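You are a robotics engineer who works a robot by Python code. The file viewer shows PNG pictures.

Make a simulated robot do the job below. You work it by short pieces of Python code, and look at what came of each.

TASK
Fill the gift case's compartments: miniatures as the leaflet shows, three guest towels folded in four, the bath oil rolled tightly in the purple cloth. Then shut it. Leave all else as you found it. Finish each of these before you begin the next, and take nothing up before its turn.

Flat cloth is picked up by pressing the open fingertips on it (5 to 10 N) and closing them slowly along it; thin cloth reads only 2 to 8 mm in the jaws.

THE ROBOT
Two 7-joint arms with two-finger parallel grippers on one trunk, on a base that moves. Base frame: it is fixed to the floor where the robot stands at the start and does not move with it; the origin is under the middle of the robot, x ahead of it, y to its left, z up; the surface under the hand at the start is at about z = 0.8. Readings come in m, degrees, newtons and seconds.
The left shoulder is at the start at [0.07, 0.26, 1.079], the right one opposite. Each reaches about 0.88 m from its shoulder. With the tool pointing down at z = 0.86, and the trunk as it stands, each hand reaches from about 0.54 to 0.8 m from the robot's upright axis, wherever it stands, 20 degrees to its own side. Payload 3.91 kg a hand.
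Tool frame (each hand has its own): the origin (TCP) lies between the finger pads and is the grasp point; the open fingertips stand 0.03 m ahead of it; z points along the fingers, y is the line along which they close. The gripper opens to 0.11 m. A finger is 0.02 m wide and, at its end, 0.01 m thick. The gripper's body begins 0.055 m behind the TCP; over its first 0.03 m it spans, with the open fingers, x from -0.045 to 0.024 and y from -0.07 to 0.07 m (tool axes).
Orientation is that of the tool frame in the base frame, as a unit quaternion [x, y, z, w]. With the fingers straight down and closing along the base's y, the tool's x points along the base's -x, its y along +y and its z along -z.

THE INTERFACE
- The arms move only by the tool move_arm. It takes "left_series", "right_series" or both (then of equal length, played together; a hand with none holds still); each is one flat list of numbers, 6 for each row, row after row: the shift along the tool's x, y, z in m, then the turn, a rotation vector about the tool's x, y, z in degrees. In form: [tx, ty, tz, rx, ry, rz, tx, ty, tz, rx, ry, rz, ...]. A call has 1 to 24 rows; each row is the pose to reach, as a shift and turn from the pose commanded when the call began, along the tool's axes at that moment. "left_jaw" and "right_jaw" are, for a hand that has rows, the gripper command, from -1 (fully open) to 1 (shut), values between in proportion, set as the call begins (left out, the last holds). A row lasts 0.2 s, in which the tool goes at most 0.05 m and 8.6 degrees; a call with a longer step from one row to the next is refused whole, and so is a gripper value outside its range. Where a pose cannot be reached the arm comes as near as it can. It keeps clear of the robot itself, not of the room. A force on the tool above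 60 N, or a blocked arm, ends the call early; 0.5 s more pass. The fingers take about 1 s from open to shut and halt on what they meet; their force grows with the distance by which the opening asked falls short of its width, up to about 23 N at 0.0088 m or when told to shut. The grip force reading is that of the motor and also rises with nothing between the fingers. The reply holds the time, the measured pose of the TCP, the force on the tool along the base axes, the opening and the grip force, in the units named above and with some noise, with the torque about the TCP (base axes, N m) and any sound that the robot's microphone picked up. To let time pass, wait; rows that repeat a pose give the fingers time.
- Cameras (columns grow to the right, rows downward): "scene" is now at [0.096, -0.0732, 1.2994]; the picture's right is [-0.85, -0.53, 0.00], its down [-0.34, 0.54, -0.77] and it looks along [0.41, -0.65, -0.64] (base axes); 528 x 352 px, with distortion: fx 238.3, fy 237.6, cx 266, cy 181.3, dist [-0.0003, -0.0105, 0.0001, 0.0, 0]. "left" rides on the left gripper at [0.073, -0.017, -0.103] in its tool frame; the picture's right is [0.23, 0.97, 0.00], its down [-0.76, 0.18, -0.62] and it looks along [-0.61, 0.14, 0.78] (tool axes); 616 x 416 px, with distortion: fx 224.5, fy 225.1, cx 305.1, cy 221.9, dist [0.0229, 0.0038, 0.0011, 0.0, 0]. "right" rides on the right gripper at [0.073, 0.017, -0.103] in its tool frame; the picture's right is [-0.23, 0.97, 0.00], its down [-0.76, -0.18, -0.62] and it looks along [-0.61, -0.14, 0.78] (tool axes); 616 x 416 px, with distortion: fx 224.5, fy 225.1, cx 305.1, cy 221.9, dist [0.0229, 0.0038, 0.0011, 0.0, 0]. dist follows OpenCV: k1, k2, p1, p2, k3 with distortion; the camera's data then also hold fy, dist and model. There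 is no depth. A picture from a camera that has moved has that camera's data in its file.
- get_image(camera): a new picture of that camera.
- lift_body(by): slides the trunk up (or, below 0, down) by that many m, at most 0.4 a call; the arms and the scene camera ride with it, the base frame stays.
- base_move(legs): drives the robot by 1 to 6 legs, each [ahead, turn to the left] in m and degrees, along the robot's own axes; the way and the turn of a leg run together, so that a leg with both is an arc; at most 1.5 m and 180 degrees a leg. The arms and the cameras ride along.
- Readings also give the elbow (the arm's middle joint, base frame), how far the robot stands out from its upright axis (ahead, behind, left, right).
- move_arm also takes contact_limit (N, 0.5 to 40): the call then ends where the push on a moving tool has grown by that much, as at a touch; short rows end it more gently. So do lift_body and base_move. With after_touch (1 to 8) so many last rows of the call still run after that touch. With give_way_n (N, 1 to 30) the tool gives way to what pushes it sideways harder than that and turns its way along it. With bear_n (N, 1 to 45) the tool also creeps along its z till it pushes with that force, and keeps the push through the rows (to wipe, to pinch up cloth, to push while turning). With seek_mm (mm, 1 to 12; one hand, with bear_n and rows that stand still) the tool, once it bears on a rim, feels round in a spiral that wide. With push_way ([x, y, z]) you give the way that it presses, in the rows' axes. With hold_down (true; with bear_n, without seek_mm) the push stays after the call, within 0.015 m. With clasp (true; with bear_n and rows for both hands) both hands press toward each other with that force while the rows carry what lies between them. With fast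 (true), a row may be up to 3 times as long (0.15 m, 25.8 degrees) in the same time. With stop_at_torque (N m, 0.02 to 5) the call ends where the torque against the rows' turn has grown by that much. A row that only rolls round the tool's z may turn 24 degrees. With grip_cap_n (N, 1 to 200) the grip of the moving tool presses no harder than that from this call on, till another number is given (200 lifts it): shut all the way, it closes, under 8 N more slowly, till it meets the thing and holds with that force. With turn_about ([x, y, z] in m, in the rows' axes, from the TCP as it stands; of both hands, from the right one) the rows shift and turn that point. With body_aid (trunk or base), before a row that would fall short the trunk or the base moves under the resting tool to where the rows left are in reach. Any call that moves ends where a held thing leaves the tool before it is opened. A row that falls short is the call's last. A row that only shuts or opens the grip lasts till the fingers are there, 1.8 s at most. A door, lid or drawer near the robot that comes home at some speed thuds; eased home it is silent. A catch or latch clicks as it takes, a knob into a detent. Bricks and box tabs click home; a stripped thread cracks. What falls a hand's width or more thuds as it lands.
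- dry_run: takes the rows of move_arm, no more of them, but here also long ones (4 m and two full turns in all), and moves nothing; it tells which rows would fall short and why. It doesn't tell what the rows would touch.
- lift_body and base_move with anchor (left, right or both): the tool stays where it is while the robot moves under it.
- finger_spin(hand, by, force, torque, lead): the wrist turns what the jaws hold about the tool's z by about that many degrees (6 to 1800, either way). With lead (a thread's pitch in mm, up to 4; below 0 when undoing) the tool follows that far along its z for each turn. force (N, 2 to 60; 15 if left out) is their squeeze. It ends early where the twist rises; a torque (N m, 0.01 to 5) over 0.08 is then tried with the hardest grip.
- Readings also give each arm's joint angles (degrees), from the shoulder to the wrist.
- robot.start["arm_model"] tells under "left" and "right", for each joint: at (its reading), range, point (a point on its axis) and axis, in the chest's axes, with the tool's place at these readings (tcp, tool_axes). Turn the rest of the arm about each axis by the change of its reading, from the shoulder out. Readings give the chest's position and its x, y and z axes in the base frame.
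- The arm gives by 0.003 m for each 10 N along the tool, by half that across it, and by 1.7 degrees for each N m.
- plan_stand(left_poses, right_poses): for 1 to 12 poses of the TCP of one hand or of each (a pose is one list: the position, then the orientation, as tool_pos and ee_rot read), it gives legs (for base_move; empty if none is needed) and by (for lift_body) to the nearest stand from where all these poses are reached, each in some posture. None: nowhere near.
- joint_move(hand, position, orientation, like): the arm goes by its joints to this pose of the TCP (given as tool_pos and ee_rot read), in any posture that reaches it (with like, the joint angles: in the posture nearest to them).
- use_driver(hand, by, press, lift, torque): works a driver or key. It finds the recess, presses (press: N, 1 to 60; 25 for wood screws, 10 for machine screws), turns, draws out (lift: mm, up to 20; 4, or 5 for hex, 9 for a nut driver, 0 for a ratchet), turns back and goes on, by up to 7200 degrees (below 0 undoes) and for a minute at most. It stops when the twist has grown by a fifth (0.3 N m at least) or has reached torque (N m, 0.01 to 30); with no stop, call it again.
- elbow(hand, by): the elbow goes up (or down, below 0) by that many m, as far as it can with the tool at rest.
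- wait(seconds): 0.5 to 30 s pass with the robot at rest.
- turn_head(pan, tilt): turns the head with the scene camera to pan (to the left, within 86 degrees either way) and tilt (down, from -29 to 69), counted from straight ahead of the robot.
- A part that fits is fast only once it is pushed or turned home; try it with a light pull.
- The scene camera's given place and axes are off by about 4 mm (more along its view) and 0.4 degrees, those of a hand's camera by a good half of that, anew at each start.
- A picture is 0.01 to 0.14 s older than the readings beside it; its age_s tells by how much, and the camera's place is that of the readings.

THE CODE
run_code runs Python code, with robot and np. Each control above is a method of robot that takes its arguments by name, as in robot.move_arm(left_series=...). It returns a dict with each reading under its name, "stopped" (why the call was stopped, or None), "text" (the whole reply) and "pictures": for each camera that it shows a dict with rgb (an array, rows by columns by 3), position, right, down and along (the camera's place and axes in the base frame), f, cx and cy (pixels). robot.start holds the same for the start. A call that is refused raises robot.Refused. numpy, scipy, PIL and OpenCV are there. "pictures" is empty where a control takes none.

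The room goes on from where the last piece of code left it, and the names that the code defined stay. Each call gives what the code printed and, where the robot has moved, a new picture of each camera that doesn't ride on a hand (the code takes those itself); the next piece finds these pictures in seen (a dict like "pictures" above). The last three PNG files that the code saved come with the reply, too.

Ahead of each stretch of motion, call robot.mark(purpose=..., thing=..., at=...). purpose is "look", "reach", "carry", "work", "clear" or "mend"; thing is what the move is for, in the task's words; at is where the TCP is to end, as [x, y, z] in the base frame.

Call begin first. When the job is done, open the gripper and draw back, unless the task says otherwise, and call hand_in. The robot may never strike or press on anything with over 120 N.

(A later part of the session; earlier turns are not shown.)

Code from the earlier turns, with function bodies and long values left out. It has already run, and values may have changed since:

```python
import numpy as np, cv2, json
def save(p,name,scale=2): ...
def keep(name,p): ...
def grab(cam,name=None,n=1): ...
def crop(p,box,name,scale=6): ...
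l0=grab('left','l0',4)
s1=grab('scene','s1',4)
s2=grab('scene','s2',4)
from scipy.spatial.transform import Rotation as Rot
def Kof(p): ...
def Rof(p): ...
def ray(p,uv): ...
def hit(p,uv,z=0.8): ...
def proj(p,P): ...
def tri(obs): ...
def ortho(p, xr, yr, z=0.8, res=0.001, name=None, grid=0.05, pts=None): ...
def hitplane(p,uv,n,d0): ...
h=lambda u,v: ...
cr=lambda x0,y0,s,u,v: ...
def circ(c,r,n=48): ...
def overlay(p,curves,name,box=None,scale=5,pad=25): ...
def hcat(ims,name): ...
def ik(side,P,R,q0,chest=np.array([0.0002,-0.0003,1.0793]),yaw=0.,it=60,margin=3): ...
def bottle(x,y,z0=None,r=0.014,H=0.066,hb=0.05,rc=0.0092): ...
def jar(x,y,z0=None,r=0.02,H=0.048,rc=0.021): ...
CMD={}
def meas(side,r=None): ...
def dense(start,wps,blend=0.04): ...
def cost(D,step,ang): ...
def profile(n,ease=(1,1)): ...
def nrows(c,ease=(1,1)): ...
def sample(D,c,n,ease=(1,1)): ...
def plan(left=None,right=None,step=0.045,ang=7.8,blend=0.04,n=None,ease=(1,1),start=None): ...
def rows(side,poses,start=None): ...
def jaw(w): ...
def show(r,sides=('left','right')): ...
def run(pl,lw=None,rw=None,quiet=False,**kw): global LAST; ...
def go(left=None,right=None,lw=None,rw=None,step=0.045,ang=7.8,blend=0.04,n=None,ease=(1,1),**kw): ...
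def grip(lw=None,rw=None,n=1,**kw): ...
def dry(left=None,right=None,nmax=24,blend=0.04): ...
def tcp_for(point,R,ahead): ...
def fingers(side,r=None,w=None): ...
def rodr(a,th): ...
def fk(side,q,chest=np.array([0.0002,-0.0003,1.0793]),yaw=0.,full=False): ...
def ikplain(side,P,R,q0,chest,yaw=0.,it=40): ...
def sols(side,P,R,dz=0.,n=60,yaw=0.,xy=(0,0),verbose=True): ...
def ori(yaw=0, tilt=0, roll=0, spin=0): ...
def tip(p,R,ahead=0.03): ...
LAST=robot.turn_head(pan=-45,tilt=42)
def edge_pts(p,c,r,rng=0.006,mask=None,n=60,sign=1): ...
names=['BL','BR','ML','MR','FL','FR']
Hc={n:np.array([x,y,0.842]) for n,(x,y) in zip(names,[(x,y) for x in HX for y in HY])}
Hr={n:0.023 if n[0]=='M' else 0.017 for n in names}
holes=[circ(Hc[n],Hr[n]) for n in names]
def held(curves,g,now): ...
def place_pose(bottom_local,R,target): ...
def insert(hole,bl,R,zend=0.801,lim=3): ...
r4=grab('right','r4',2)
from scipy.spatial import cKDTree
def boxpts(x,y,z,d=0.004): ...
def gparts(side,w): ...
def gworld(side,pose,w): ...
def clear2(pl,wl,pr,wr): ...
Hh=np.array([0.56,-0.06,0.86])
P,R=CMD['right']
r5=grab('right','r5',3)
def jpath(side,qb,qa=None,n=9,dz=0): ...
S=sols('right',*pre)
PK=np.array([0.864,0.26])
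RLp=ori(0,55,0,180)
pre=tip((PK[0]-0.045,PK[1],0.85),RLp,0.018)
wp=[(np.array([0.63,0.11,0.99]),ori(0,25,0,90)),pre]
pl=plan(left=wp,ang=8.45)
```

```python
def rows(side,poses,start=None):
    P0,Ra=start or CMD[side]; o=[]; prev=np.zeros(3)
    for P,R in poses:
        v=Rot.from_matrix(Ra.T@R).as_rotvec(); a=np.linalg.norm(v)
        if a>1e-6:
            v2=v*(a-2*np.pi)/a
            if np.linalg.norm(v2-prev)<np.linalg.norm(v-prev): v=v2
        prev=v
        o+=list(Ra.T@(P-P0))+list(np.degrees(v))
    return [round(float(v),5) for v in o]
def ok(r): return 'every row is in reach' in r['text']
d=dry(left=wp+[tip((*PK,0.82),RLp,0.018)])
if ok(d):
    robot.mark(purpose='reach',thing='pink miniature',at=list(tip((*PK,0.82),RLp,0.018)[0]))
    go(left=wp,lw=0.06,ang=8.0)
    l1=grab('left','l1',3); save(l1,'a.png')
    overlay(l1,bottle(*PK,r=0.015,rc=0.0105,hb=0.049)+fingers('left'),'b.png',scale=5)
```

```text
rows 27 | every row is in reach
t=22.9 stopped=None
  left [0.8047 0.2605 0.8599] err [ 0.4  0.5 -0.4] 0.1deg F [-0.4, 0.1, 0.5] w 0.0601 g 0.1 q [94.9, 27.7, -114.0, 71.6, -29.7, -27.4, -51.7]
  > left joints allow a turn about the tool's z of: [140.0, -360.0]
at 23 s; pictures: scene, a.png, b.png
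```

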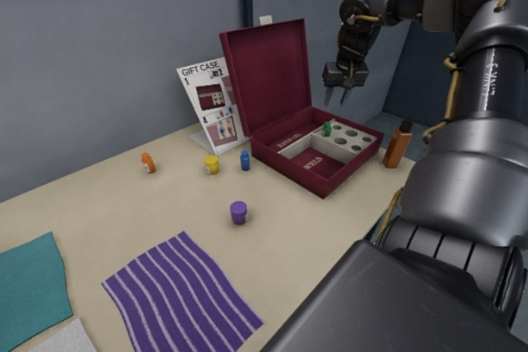

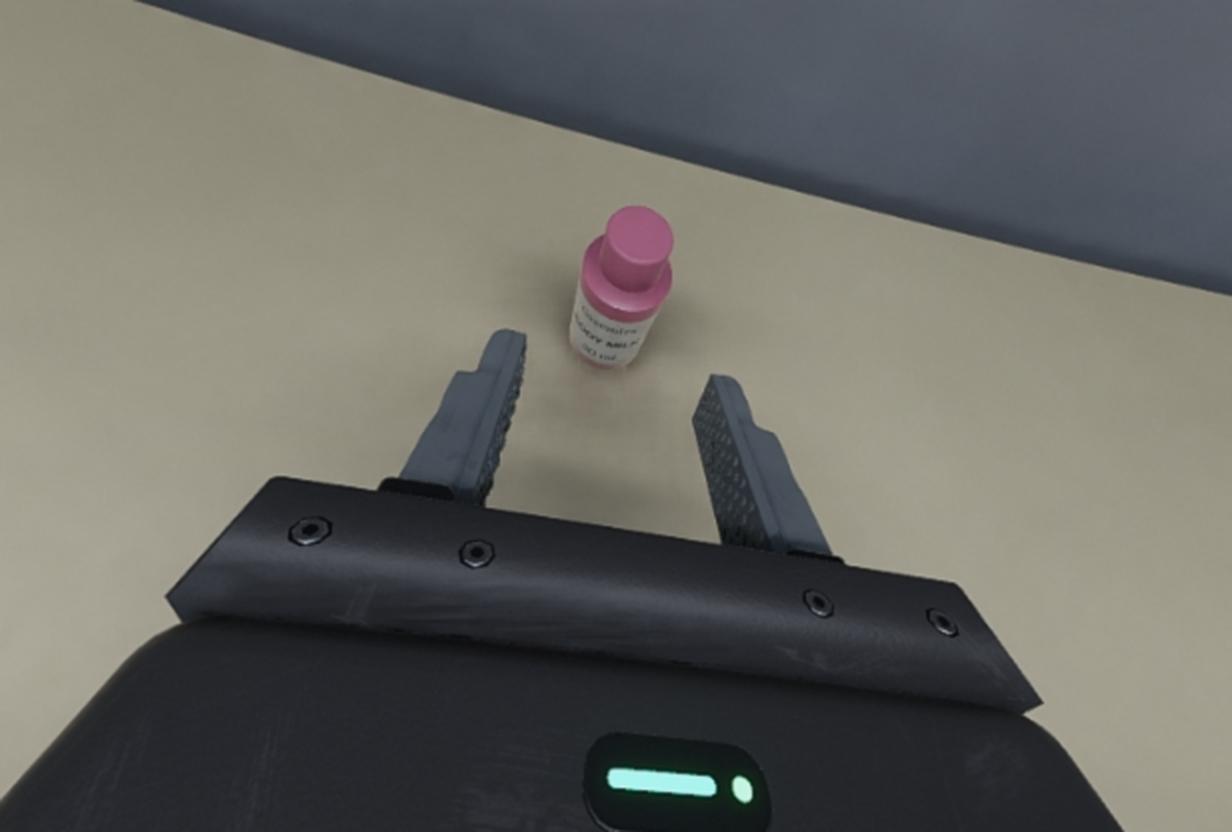

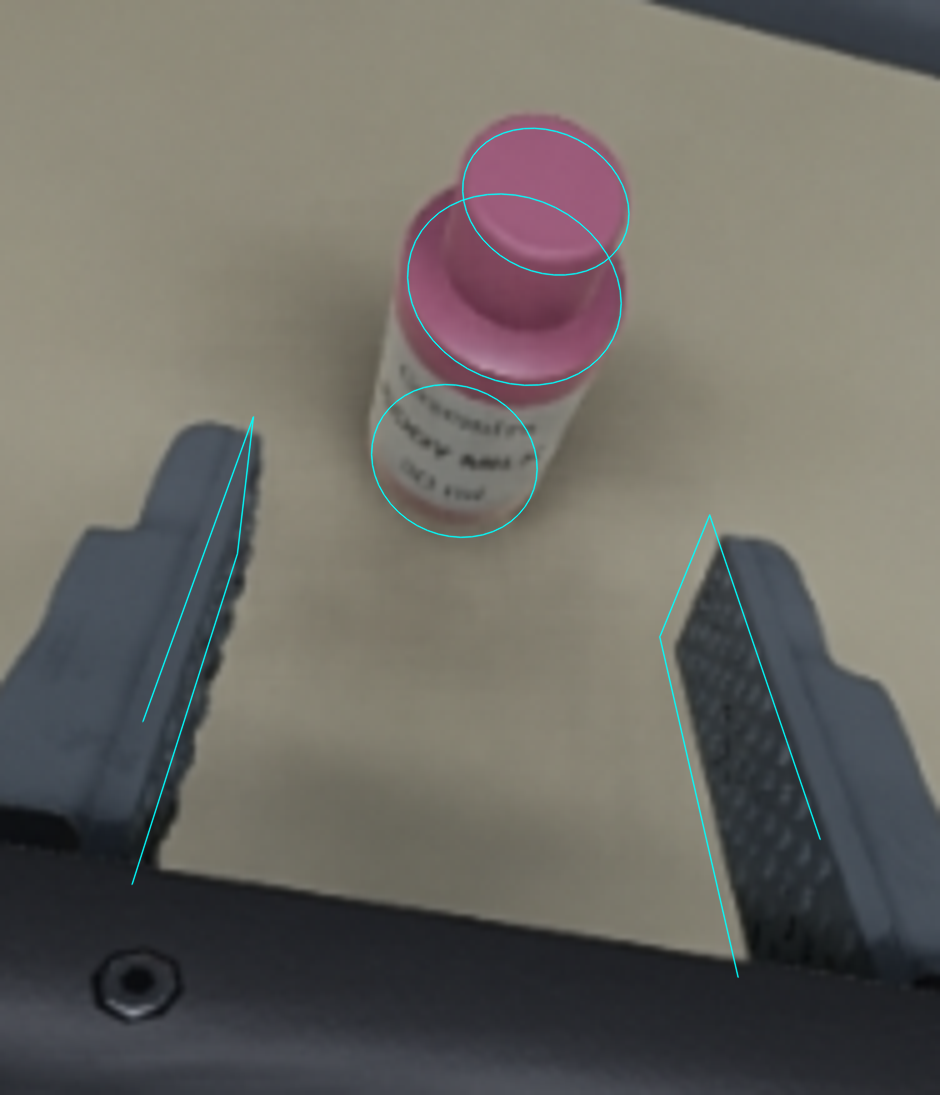

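```python
def fixleft(p):
    if p.get('fixed'): return p
    p=dict(p); p['position']=np.array(p['position'])-0.0011*np.array(p['right'])-0.0025*np.array(p['down']); p['fixed']=True; return p
_grab=grab
def grab(cam,name=None,n=1):
    p=_grab(cam,None,n)
    if cam=='left': p=fixleft(p)
    if name: keep(name,p)
    return p
l0=fixleft(l0); l1=fixleft(l1)
q=hit(l1,h(639.5,235),0.866); print(q)
PK=q[:2]
robot.mark(purpose='reach',thing='pink miniature',at=list(tip((*PK,0.821),RLp,0.018)[0]))
go(left=[tip((*PK,0.821),RLp,0.018)],step=0.02)
grip(lw=0.0,grip_cap_n=12)
pP,pR=meas('left'); l2=grab('left','l2',2)
overlay(l2,bottle(*PK,r=0.015,rc=0.0105,hb=0.049)+fingers('left'),'b.png',scale=5)
```

```text
[0.8683 0.2619 0.866 ]
t=24.4 stopped=None
  left [0.8537 0.2614 0.8313] err [ 0.2 -0.5 -0. ] 0.2deg F [0.1, -0.8, 0.7] w 0.0601 g 0.1 q [89.3, 19.7, -114.5, 50.9, -24.5, -17.3, -57.2]
  > left joints allow a turn about the tool's z of: [140.0, -360.0]
t=26.3 stopped=None
  left [0.8536 0.2619 0.8316] err [0.1 0.  0.3] 0.2deg F [-0.3, 0.2, 0.4] w 0.0304 g 11.2 q [89.3, 19.7, -114.5, 50.9, -24.6, -17.3, -57.2]
  > left joints allow a turn about the tool's z of: [140.0, -360.0]
at 26 s; pictures: scene, b.png
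```

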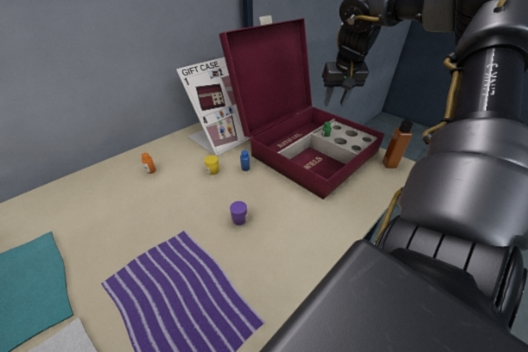

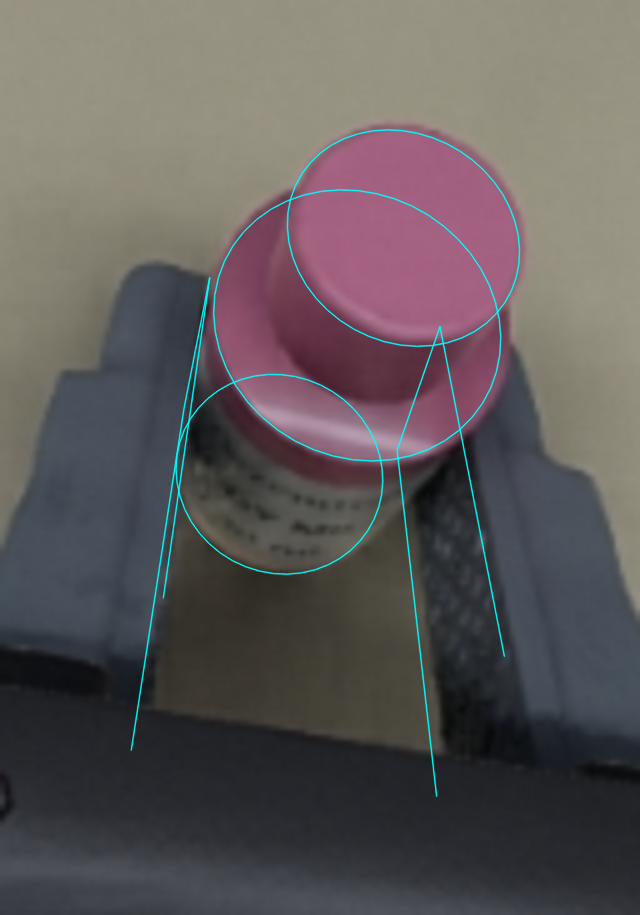

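```python
pbl=pR.T@(np.array([0.8687,0.2617,0.80])-pP)
for Hh,yl,yr,tr in [((0.52,-0.08,0.88),-80,95,28),((0.52,-0.14,0.90),-85,90,28),((0.50,-0.18,0.92),-90,85,28)]:
    Hh=np.array(Hh); RLh=ori(yl,55,0,180); RRh=ori(yr,tr)
    print(Hh)
    dry(left=[(pP+[-0.03,0,0.05],RLp),place_pose(pbl,RLh,Hh)])
    dry(right=[(np.array([0.47,-0.45,1.02]),ori(20,24)),tip(Hh+[0,-0.04,0.09],RRh),tip(Hh+[0,0,0.055],RRh)])
```

```text
[ 0.52 -0.08  0.88]
rows 13 | every row is in reach
rows 20 | right hand would fall short: row 19, 20 (row 19: joint 1, 2 at its end (1 is at the shoulder); short by 0.019 m and 1.0 degrees; another posture of the arm reaches the last pose; with body_aid the robot looks for a place from which the rows are in reach)
[ 0.52 -0.14  0.9 ]
rows 14 | every row is in reach
rows 20 | every row is in reach
[ 0.5  -0.18  0.92]
rows 15 | every row is in reach
rows 19 | every row is in reach
at 26 s; pictures: scene
```

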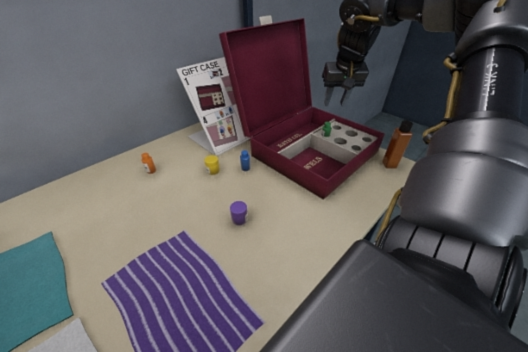

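```python
Hh=np.array([0.50,-0.17,0.91]); RLh=ori(-88,55,0,180); RRh=ori(88,28)
print(clear2(place_pose(pbl,RLh,Hh),0.03,tip(Hh+[0,0,0.055],RRh),0.04))
wl=[(pP+[-0.03,0,0.05],RLp),place_pose(pbl,RLh,Hh)]
wr=[(np.array([0.46,-0.47,1.04]),ori(20,24)),tip(Hh+[0,-0.025,0.09],RRh)]
pl=plan(wl,wr); n=len(pl['left'])
fin=plan(right=[tip(Hh+[0,0,0.055],RRh)],start={'right':wr[-1]})['right']
idx=list(range(0,n,2))+[n-1]
d=robot.dry_run(left_series=rows('left',[pl['left'][i] for i in idx]+[wl[-1]]*len(fin)),right_series=rows('right',[pl['right'][i] for i in idx]+fin)); print(n,d['text'])
if ok(d):
    robot.mark(purpose='carry',thing='pink miniature',at=list(wl[-1][0]))
    run(pl)
    r6=grab('right','r6',3); l3=grab('left','l3',2)
    pk=held(bottle(0.8687,0.2617,r=0.015,rc=0.0105,hb=0.049),(pP,pR),meas('left'))
    hcat([overlay(r6,pk,None,scale=6,pad=25),overlay(l3,pk,None,scale=5,pad=25)],'a.png')
```

```text
{'ff': 0.015, 'fb': 0.095, 'fc': 0.14, 'bf': 0.042, 'bb': 0.069, 'bc': 0.152, 'cf': 0.067, 'cb': 0.031, 'cc': 0.13}
19 every row is in reach
t=30.6 stopped=None
  left [ 0.4998 -0.156   0.9417] err [ 0.1 -1.1  0.1] 0.3deg F [-0.3, -0.4, -0.4] w 0.0304 g 11.5 q [103.9, 7.9, -108.6, 98.3, -16.5, 4.9, -79.7]
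  right [ 0.5006 -0.2079  1.0234] err [ 1.1  1.2 -3.1] 0.3deg F [-0.3, 0.1, -0.4] w 0.0406 g 0.0 q [-39.4, 141.9, 44.5, 110.5, -34.4, 39.2, 84.5]
  > left joints allow a turn about the tool's z of: [110.0, -280.0]
  > right joints allow a turn about the tool's z of: [90.0, -260.0]
at 31 s; pictures: scene, a.png
```

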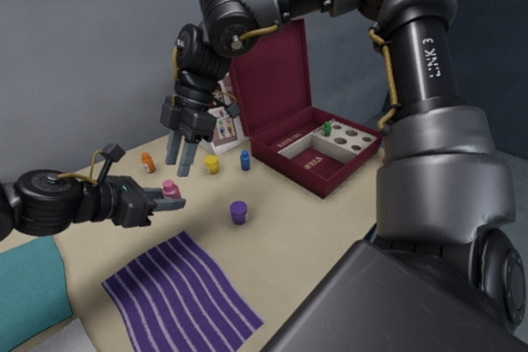

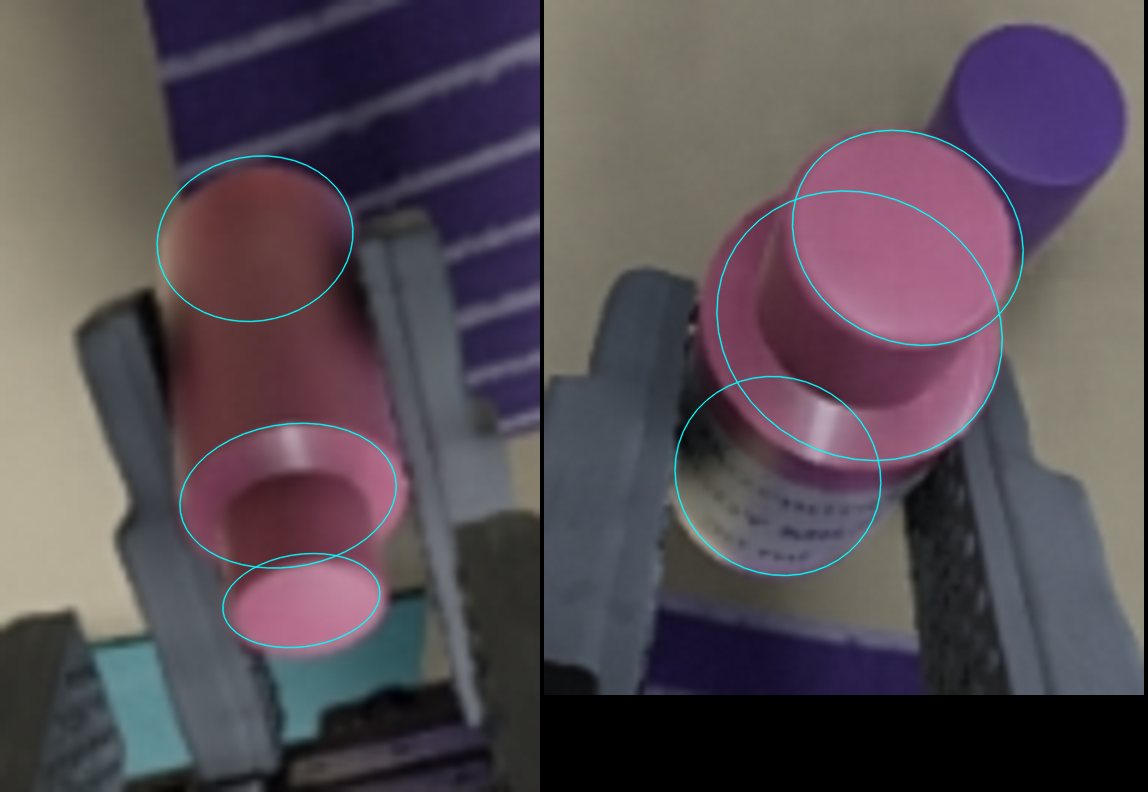

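```python
P,R=meas('left'); B=P+R@pbl+np.array([0.0003,0.0008,0]); print(B)
robot.mark(purpose='reach',thing='pink miniature',at=list(tip(B+[0,0,0.056],RRh)[0]))
go(right=[tip(B+[0,0,0.056],RRh)],step=0.015)
r7=grab('right','r7',2)
overlay(r7,bottle(B[0],B[1],B[2],r=0.015,rc=0.0105,hb=0.049)+fingers('right'),'a.png',scale=6,pad=15)
```

```text
[ 0.5004 -0.1702  0.91  ]
t=32.1 stopped=None
  right [ 0.5002 -0.1833  0.9894] err [ 0.3  0.9 -3.1] 0.4deg F [-0.3, 0.5, -0.4] w 0.0406 g 0.1 q [-45.7, 142.7, 49.0, 112.5, -35.1, 32.7, 86.2]
  > right joints allow a turn about the tool's z of: [90.0, -260.0]
at 32 s; pictures: scene, a.png
```

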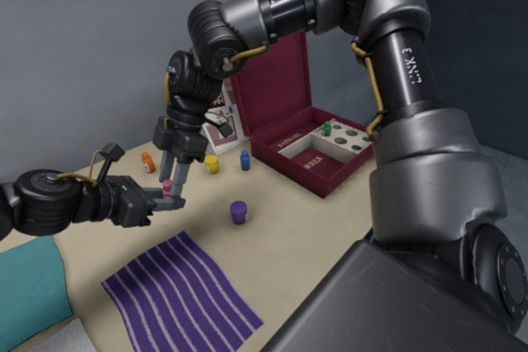

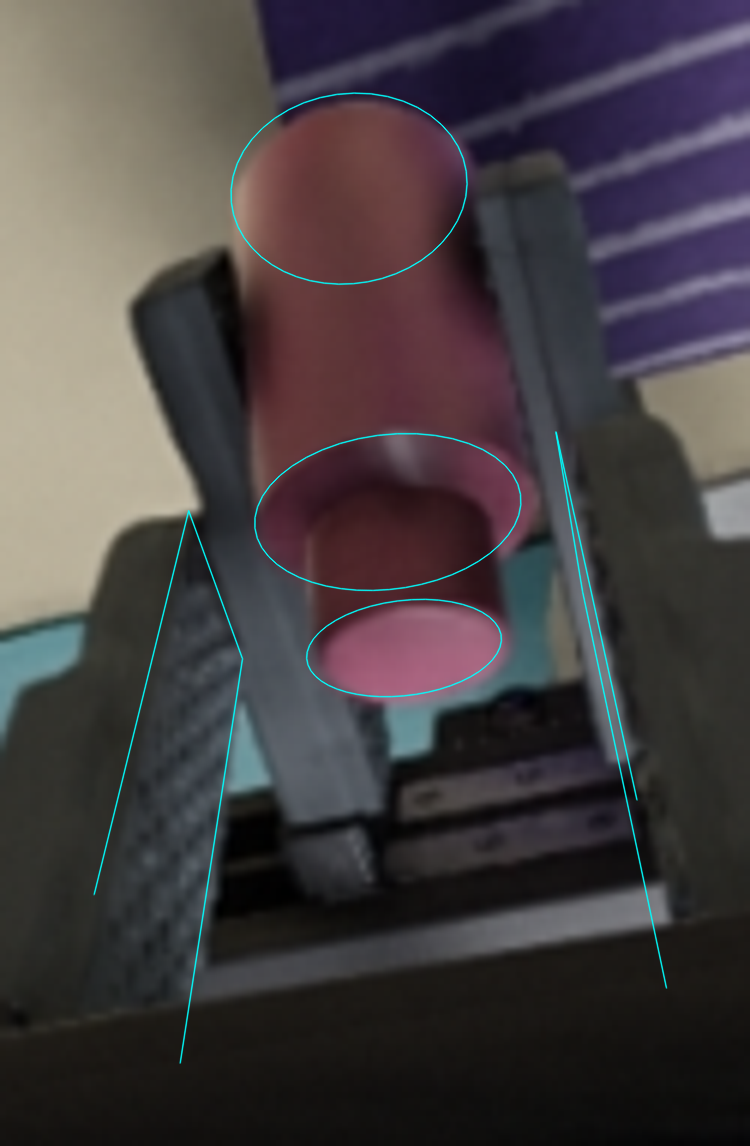

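```python
P,R=CMD['right']
go(right=[(P+[-0.0005,0,0.003],R)],rw=0.0,n=7,grip_cap_n=15)
if LAST['right_grasp_force']<8: grip(rw=0.0)
assert 0.017<LAST['right_gripper_width']<0.024
robot.mark(purpose='clear',thing='pink miniature',at=[0.50,-0.10,0.94])
grip(lw=0.055)
gP,gR=meas('right'); r8=grab('right','r8',3)
overlay(r8,bottle(B[0],B[1],B[2],r=0.0153,rc=0.0105,hb=0.049),'a.png',scale=8,pad=15)
```

```text
t=34.6 stopped=None
  right [ 0.5002 -0.1843  0.9924] err [ 0.8 -0.1 -3.1] 0.4deg F [-0.5, -0.5, -0.8] w 0.0198 g 13.7 q [-45.3, 142.8, 48.9, 112.4, -35.3, 33.2, 86.2]
  > right joints allow a turn about the tool's z of: [90.0, -260.0]
t=35.4 stopped=None
  left [ 0.4998 -0.1553  0.9418] err [ 0.1 -0.4  0.2] 0.3deg F [-0.1, -0.4, 0.4] w 0.0551 g 0.0 q [104.0, 8.0, -108.6, 98.4, -16.6, 4.8, -79.5]
  > left joints allow a turn about the tool's z of: [110.0, -280.0]
at 35 s; pictures: scene, a.png
```

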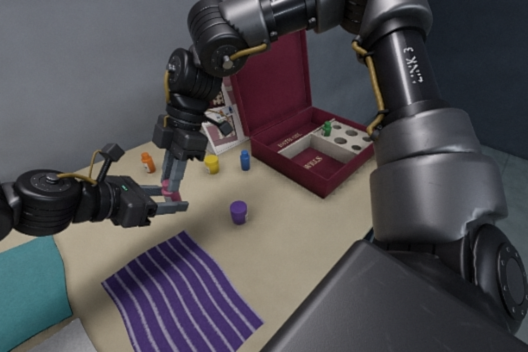

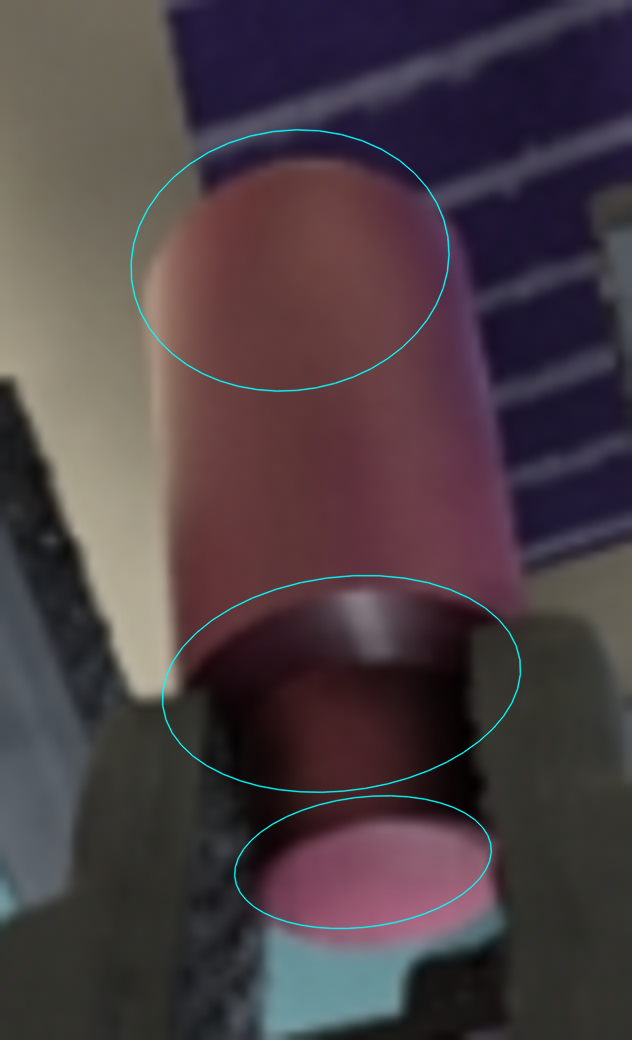

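```python
P,R=meas('right'); print(np.degrees(Rot.from_matrix(R@CMD['right'][1].T).as_rotvec()))
l4=grab('left','l4',3); s4=grab('scene','s4',4)
B2=B+np.array([-0.0011,0.001,0.0012])
bm=bottle(*B2,r=0.0153,rc=0.0105,hb=0.049)
hcat([overlay(r8,bm,None,scale=6,pad=15),overlay(l4,bm,None,scale=6,pad=15),overlay(s4,bm,None,scale=14,pad=8)],'a.png')
```

```text
[-0.1669 -0.1949  0.1127]
at 35 s; pictures: a.png
```

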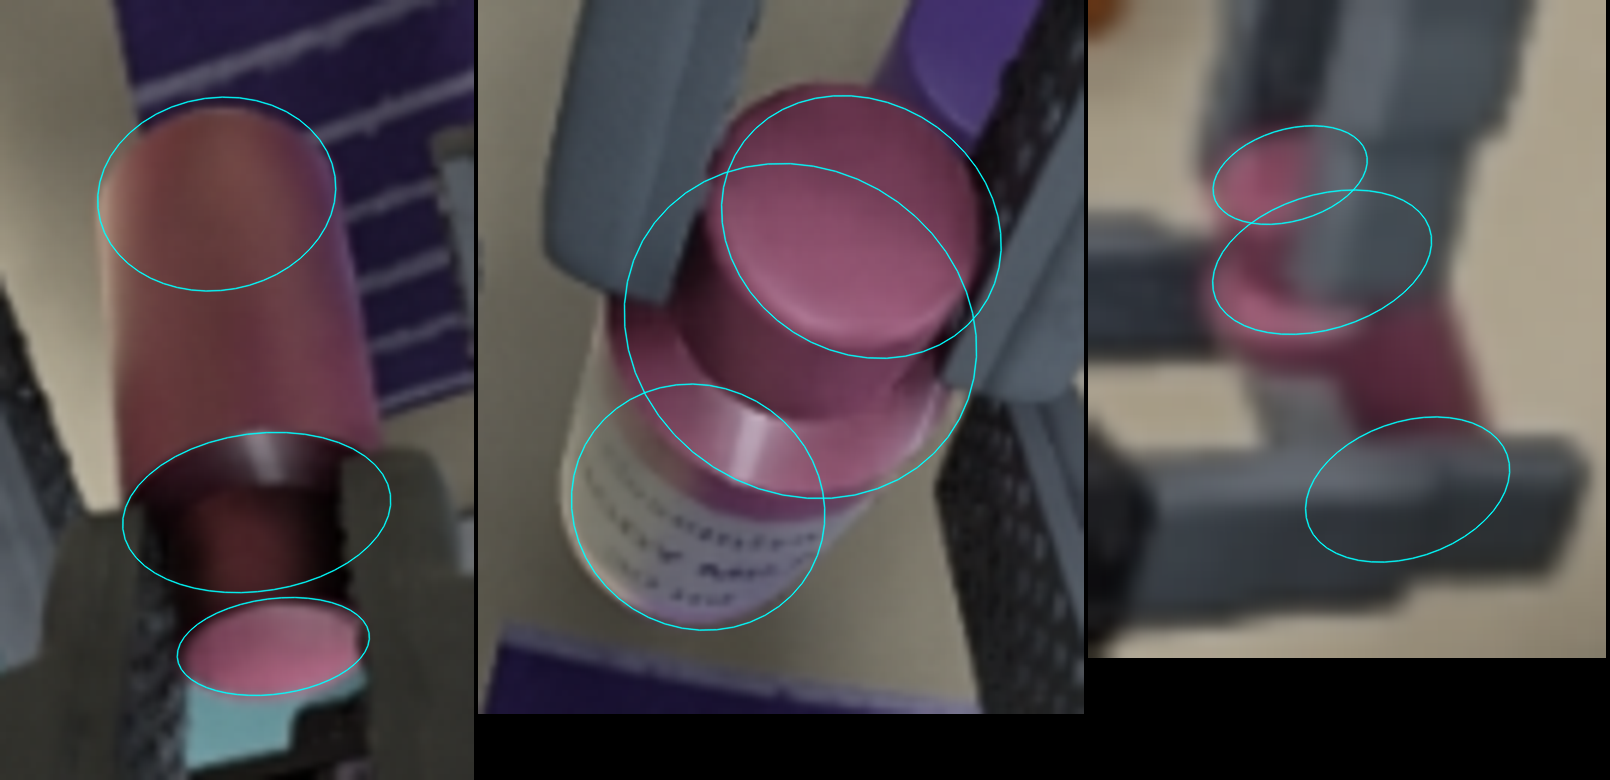

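```python
def run(pl,lw=None,rw=None,quiet=False,**kw):
    global LAST
    n=len(next(iter(pl.values()))); k=int(np.ceil(n/24)); cuts=np.linspace(0,n,k+1).round().astype(int)
    for a,b in zip(cuts[:-1],cuts[1:]):
        args=dict(kw)
        for s in pl: args[s+'_series']=rows(s,pl[s][a:b])
        if a==0:
            if lw is not None: args['left_jaw']=jaw(lw)
            if rw is not None: args['right_jaw']=jaw(rw)
        r=robot.move_arm(**args); LAST=r
        special=any(x in kw for x in('bear_n','give_way_n'))
        for s in pl:
            Pm,Rm=meas(s,r); Pc,Rc=pl[s][b-1]
            if r['stopped'] or special:
                if np.degrees(Rot.from_matrix(Rm.T@Rc).magnitude())>1.5: Rc=Rm
                Pc=Pm
            CMD[s]=(Pc,Rc)
        if r['stopped']: break
    if not quiet: show(r,tuple(pl))
    return r
def resync(side):
    Pm,Rm=meas(side); Pc,Rc=CMD[side]
    CMD[side]=(Pm,Rc@Rot.from_rotvec(0.5*Rot.from_matrix(Rc.T@Rm).as_rotvec()).as_matrix())
def show(r,sides=('left','right')):
    print('t=%.1f stopped=%s'%(r['time'],r['stopped']))
    for s in sides:
        P,R=meas(s,r)
        print(' ',s,P,'err',np.round((P-CMD[s][0])*1000,1),'%.1fdeg'%np.degrees(Rot.from_matrix(R.T@CMD[s][1]).magnitude()),'F',r[s+'_contact_force'],'w',r[s+'_gripper_width'],'g',r[s+'_grasp_force'],'q',np.round(r[s+'_joint angles']).astype(int))
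    known=('time','left_','right_','trunk travel','robot x','stands out','chest','head pan','left joints allow','right joints allow','stopped in')
    for l in r['text'].split('\n'):
        if l.strip() and not l.startswith(known): print('  >',l)
E=Rot.from_rotvec([-0.0052,-0.001,-0.0015]).as_matrix()
CMD['right']=(meas('right')[0],E@CMD['right'][1])
bl=gR.T@(B2+[0,-0.0004,0]-gP)
RH=ori(-42,28); c=Hc['BR']
wr=[place_pose(bl,RRh,B2+[0,-0.06,0.025]),place_pose(bl,ori(20,28),(0.47,-0.55,0.94)),place_pose(bl,RH,(c[0],c[1],0.935)),place_pose(bl,RH,(c[0],c[1],0.866))]
P,R=CMD['left']
wl=[(P+[0,0.07,0.0],R),(np.array([0.52,0.22,1.0]),ori(-30,15,0,180))]
d=dry(left=wl,right=wr)
if ok(d):
    robot.mark(purpose='carry',thing='pink miniature',at=list(place_pose(bl,RH,(c[0],c[1],0.83))[0]))
    go(left=wl,right=wr,ang=8.2,blend=0.035)
    r9=grab('right','r9',3)
    P,R=meas('right'); bb=P+R@bl; print(bb)
    overlay(r9,holes[:4]+bottle(*bb,r=0.0153,rc=0.0105,hb=0.049),'a.png',box=(180,0,480,230),scale=4)
```

```text
rows 21 | every row is in reach
t=39.9 stopped=None
  left [0.5203 0.2201 0.9996] err [ 0.3  0.1 -0.4] 0.3deg F [0.2, 0.1, -0.3] w 0.0551 g 0.0 q [ 135   33 -123  114  -59   20  -39]
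  right [ 0.485  -0.8099  0.9471] err [ 0.3  0.8 -0.4] 0.2deg F [-0.1, -0.5, -0.4] w 0.0201 g 13.5 q [-36 114  17  60 -56  13 124]
[ 0.4965 -0.8186  0.8656]
at 40 s; pictures: scene, a.png
```

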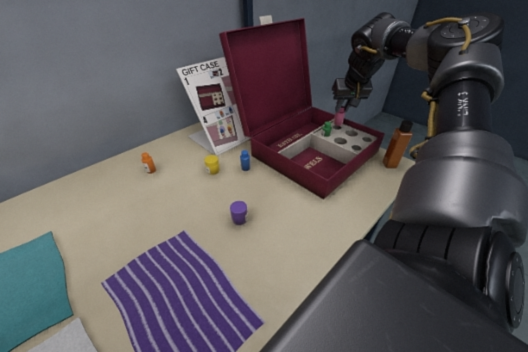

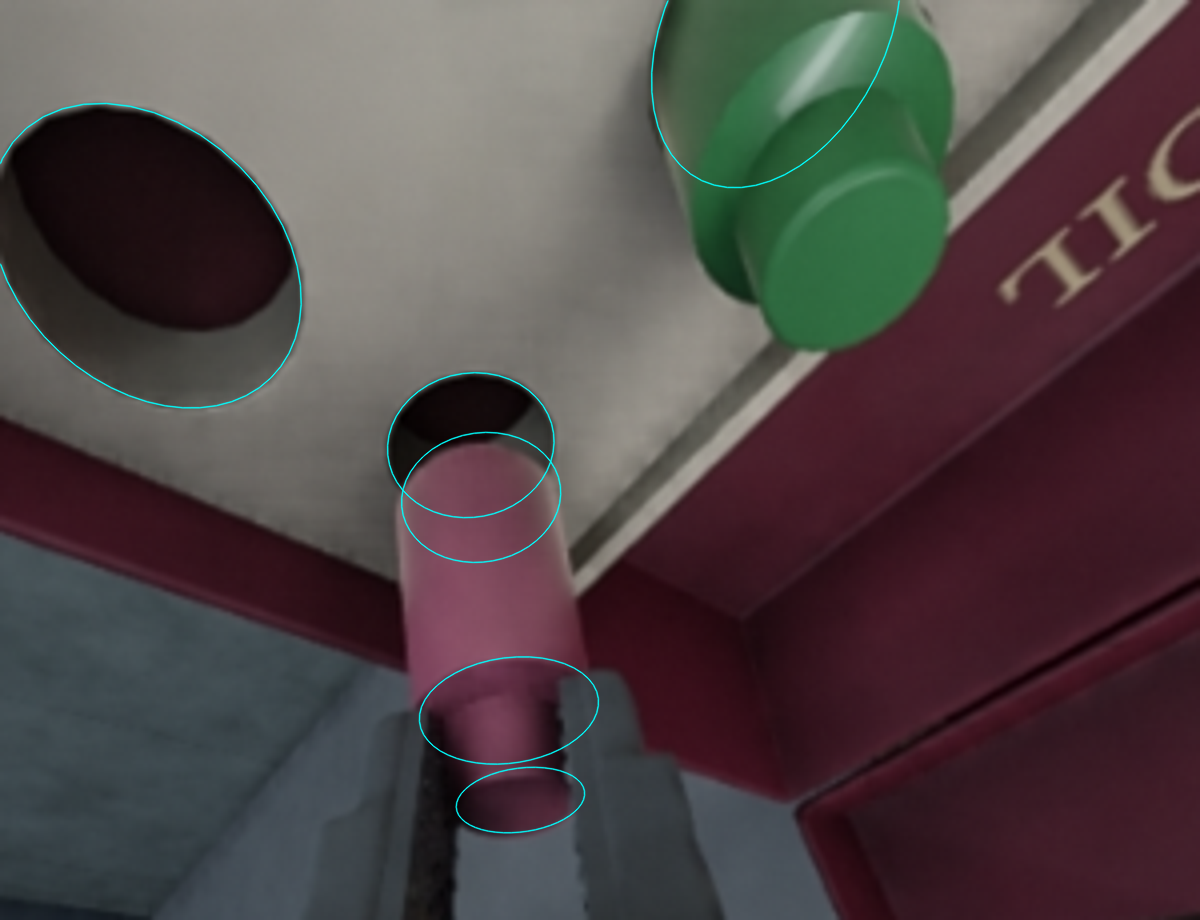

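```python
bl=bl+np.array([0,-0.0008,0])
def insert(hole,bl,R,zend=0.826,lim=3):
    c=np.array(Hc[hole]); off=meas('right')[0]-CMD['right'][0]; c[:2]-=0.7*off[:2]
    r=go(right=[place_pose(bl,R,(c[0],c[1],0.857)),place_pose(bl,R,(c[0],c[1],zend))],step=0.008,blend=0.002,ease=(0,0),contact_limit=lim)
    P,Rm=meas('right'); b=P+Rm@bl; print('bottom at',b)
    return b
b=insert('BR',bl,RH)
p=grab('right',None,2); crop(p,(200,80,420,260),'a.png',5)
```

```text
t=42.2 stopped=stopped in row 6 (right hand): the force on the tool changed by as much as was asked; the commanded pose now lies on the row's line, as far along as the tool got
  right [ 0.4854 -0.8102  0.9119] err [0. 0. 0.] 0.2deg F [-0.2, -0.3, 0.8] w 0.0201 g 13.3 q [-40 112  18  62 -52  11 125]
bottom at [ 0.4964 -0.8195  0.8304]
at 42 s; pictures: scene, a.png
```

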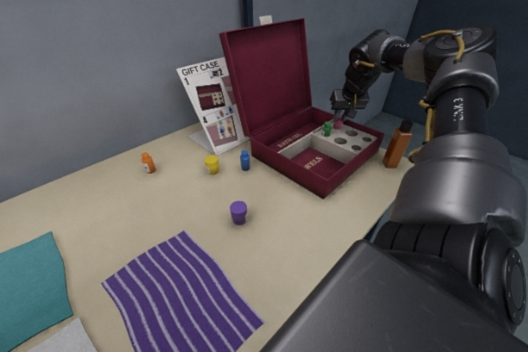

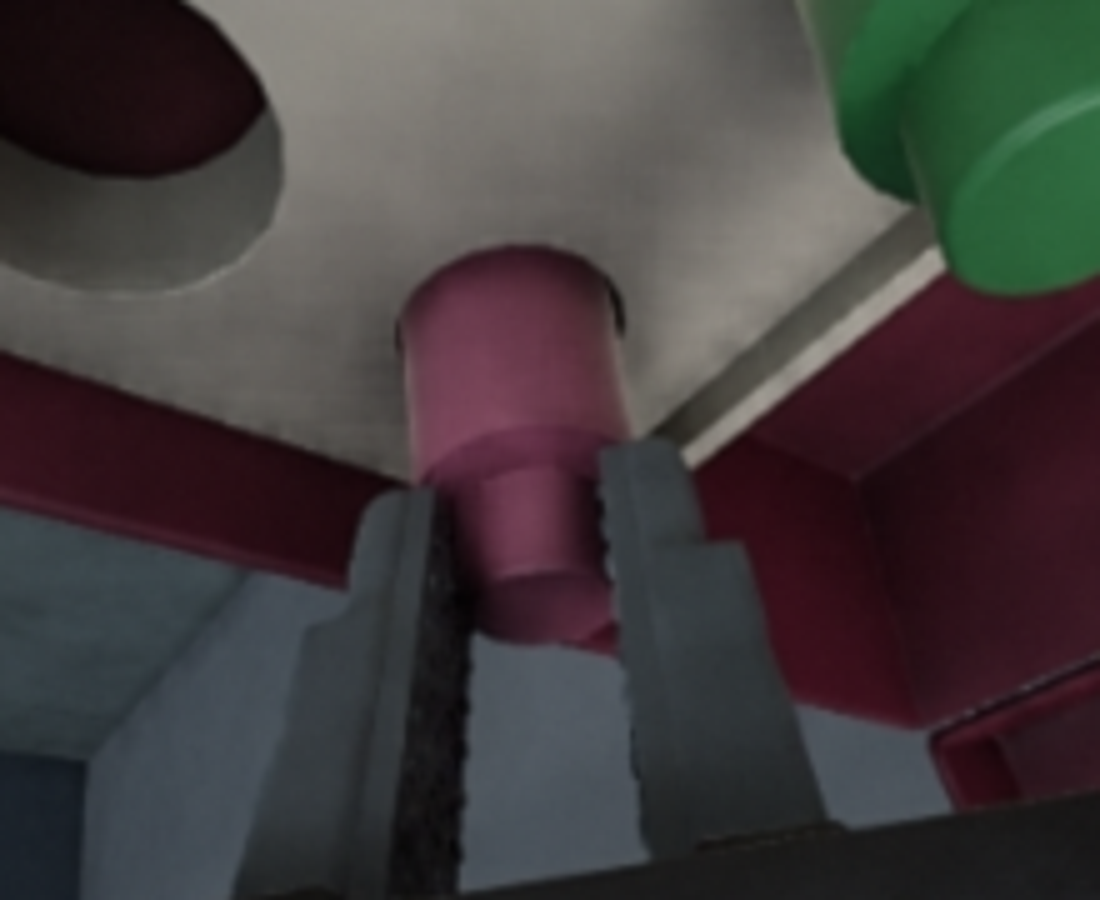

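```python
def release_and_go(thing,nxt,w_rel,wps,final,w_open):
    robot.mark(purpose='clear',thing=thing,at=list(CMD['right'][0]+[0,0,0.06]))
    grip(rw=w_rel,quiet=True)
    P,R=CMD['right']; 
    wp=[(P+[-0.002,0.002,0.075],R)]+wps
    d=dry(right=wp+[final])
    if not ok(d): return False
    robot.mark(purpose='reach',thing=nxt,at=list(final[0]))
    go(right=wp,rw=w_open,blend=0.04); return True
PU=np.array([0.4462,-0.2965]); RR=ori(22,15)
if release_and_go('pink miniature','purple miniature',0.04,[tip((0.45,-0.40,0.95),ori(10,16)),tip((PU[0]-0.004,PU[1]-0.003,0.872),RR)],tip((*PU,0.833),RR),0.066):
    p=grab('right','r10',3)
    overlay(p,jar(*PU,r=0.021,rc=0.0213,H=0.0475)+fingers('right'),'a.png',scale=6,pad=15)
```

```text
rows 16 | every row is in reach
t=46.2 stopped=None
  right [ 0.4344 -0.3029  0.9009] err [-0.6 -0.5 -0.1] 0.4deg F [-0.1, -0.2, 0.0] w 0.066 g 0.1 q [-41 137  37 136 -48   0 149]
at 46 s; pictures: scene, a.png
```

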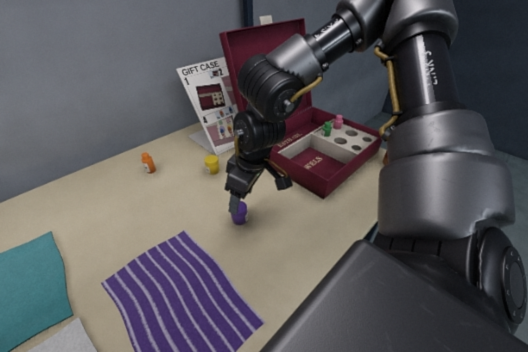

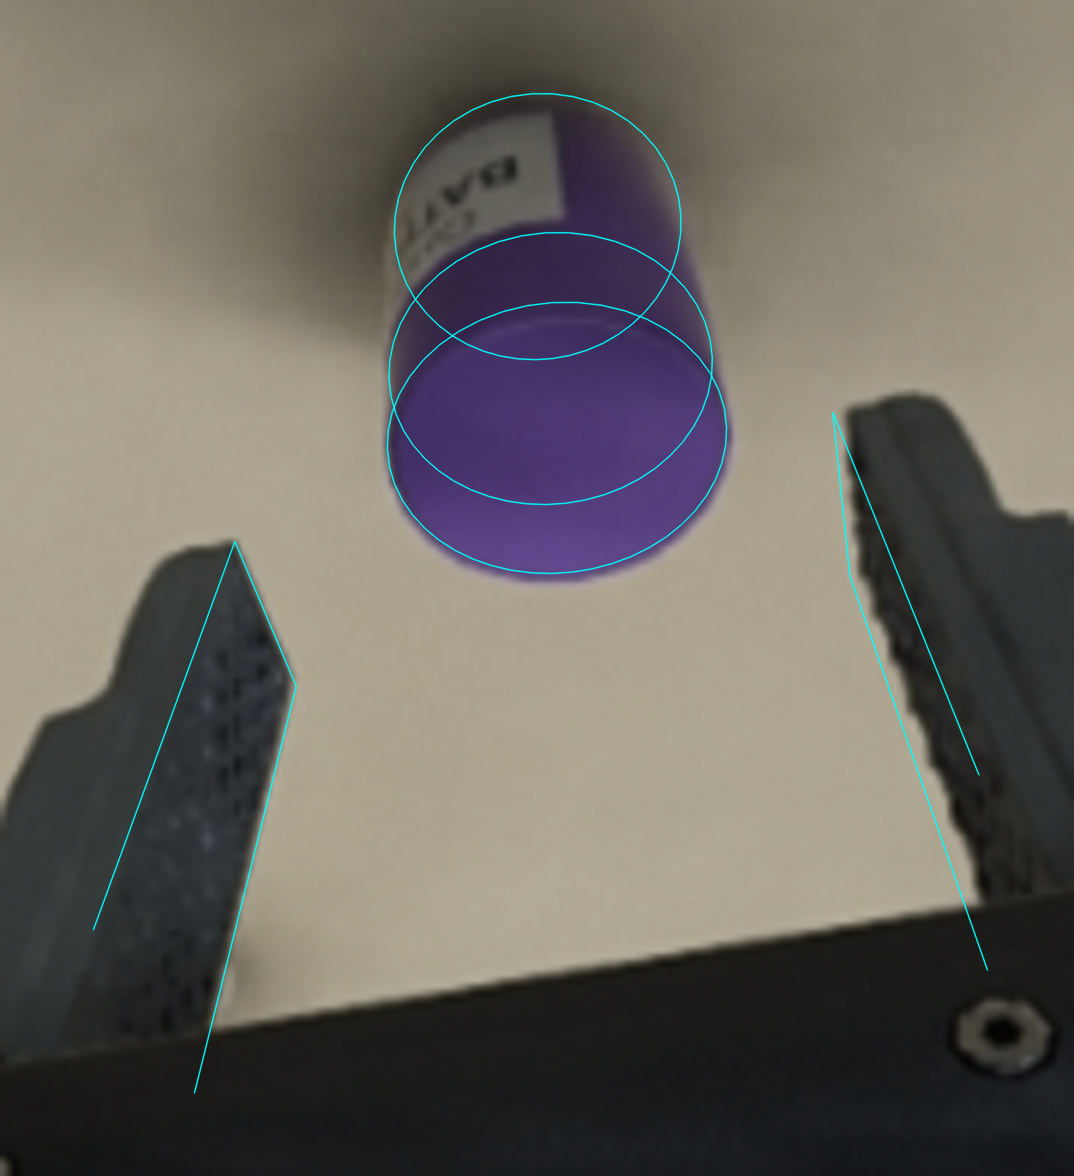

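```python
def pick(xy,ztip,R,cap=15):
    global gP,gR
    off=meas('right')[0]-CMD['right'][0]
    go(right=[tip((xy[0]-0.7*off[0],xy[1]-0.7*off[1],ztip),R)],step=0.02,quiet=True)
    grip(rw=0.0,grip_cap_n=cap)
    gP,gR=meas('right'); b=gR.T@(np.array([xy[0],xy[1],0.80])-gP); print('local',b); b[1]=0.0004
    return b
def carry(thing,bl,R,hole,RH,via=[],model=None,zc=0.905):
    c=Hc[hole]; P,_=CMD['right']; b=P+R@bl
    wr=[place_pose(bl,R,(b[0],b[1],zc))]+via+[place_pose(bl,RH,(c[0],c[1],zc+0.005)),place_pose(bl,RH,(c[0],c[1],0.864))]
    if not ok(dry(right=wr+[place_pose(bl,RH,(c[0],c[1],0.83))])): return None
    robot.mark(purpose='carry',thing=thing,at=list(place_pose(bl,RH,(c[0],c[1],0.83))[0]))
    go(right=wr,blend=0.035)
    p=grab('right',None,3); P,Rm=meas('right'); bb=P+Rm@bl; print(bb,c)
    overlay(p,[holes[names.index(hole)]]+model(*bb),'a.png',scale=7,pad=30); return p
mj=lambda x,y,z: jar(x,y,z,r=0.021,rc=0.0213,H=0.048)
mb=lambda x,y,z: bottle(x,y,z,r=0.0153,rc=0.0105,hb=0.049)
PU=PU+0.0007*np.array([0.93,0.37])
bl=pick(PU,0.833,RR)
RH=ori(-42,15)
p=carry('purple miniature',bl,RR,'ML',RH,model=mj)
```

```text
t=48.5 stopped=None
  right [ 0.4401 -0.2988  0.8617] err [ 0.   0.  -0.3] 0.2deg F [-0.1, -0.2, -0.2] w 0.0429 g 13.0 q [-48 138  36 134 -46  -6 148]
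local [ 0.0088 -0.0001  0.0615]
rows 15 | every row is in reach
t=52.0 stopped=None
  right [ 0.4287 -0.7413  0.9254] err [-0.2 -0.1 -0.3] 0.1deg F [0.0, -0.2, -0.6] w 0.0429 g 13.6 q [-22 114   4  77 -64  17 132]
[ 0.4343 -0.7459  0.8637] [ 0.4347 -0.7458  0.8514]
at 52 s; pictures: scene, a.png
```

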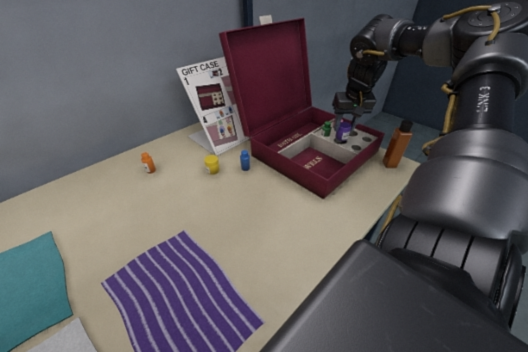

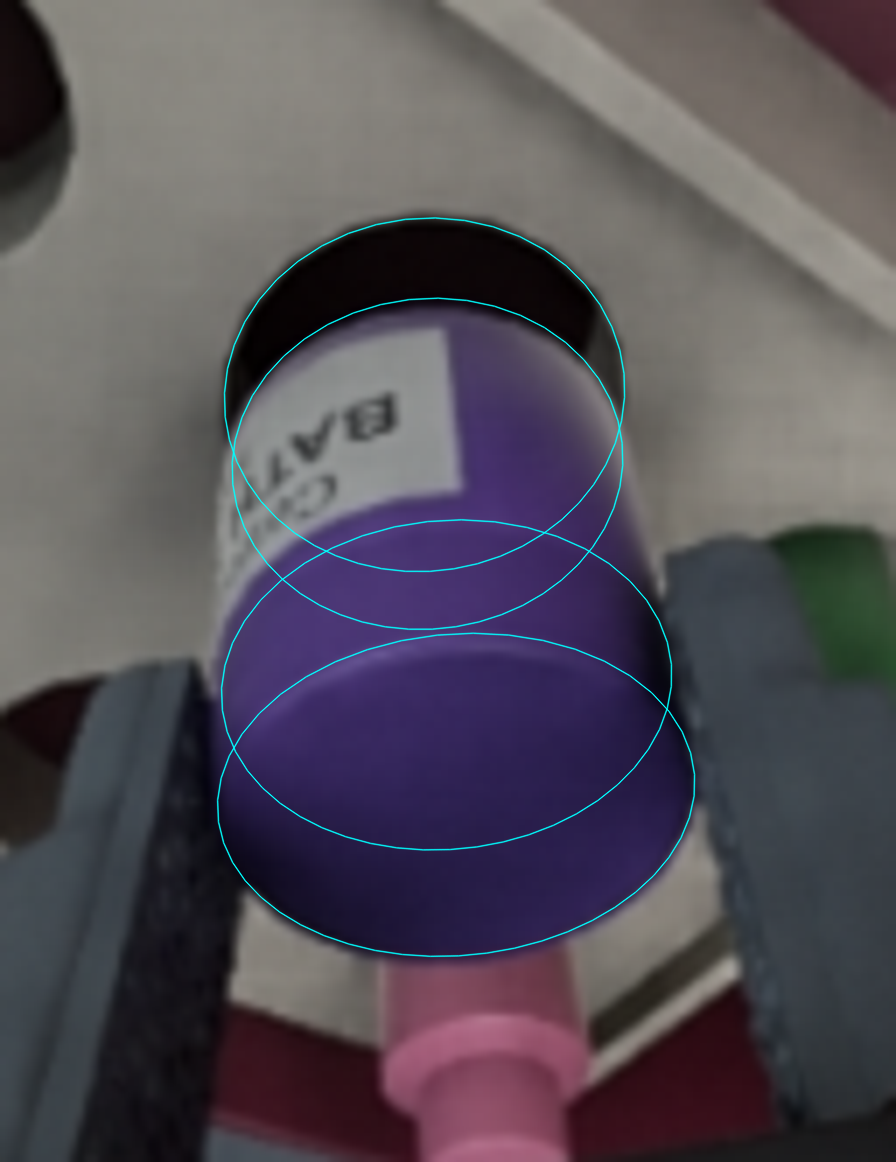

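```python
bl=bl+np.array([-0.0003,-0.0002,0])
b=insert('ML',bl,RH)
YE=np.array([0.6625,-0.3655]); RR=ori(5,15)
if b[2]<0.8325:
    if release_and_go('purple miniature','yellow miniature',0.058,[tip((0.55,-0.48,0.945),ori(-10,15)),tip((YE[0]-0.006,YE[1]-0.001,0.875),RR)],tip((*YE,0.833),RR),0.066):
        p=grab('right','r11',3); save(p,'b.png')
        overlay(p,mj(*YE,0.8)+fingers('right'),'a.png',scale=6,pad=15)
```

```text
t=54.3 stopped=stopped in row 5 (right hand): the force on the tool changed by as much as was asked; the commanded pose now lies on the row's line, as far along as the tool got
  right [ 0.4288 -0.7415  0.8915] err [0. 0. 0.] 0.1deg F [-0.5, 0.2, 0.8] w 0.0429 g 13.3 q [-25 112   5  78 -61  14 133]
bottom at [ 0.4346 -0.7465  0.8299]
rows 14 | every row is in reach
t=57.9 stopped=None
  right [ 0.6487 -0.3665  0.9041] err [-0.1  0.7  0.1] 0.4deg F [-0.4, 0.0, -0.4] w 0.0657 g 0.1 q [-59 147  42  83 -52  19 136]
at 58 s; pictures: scene, b.png, a.png
```

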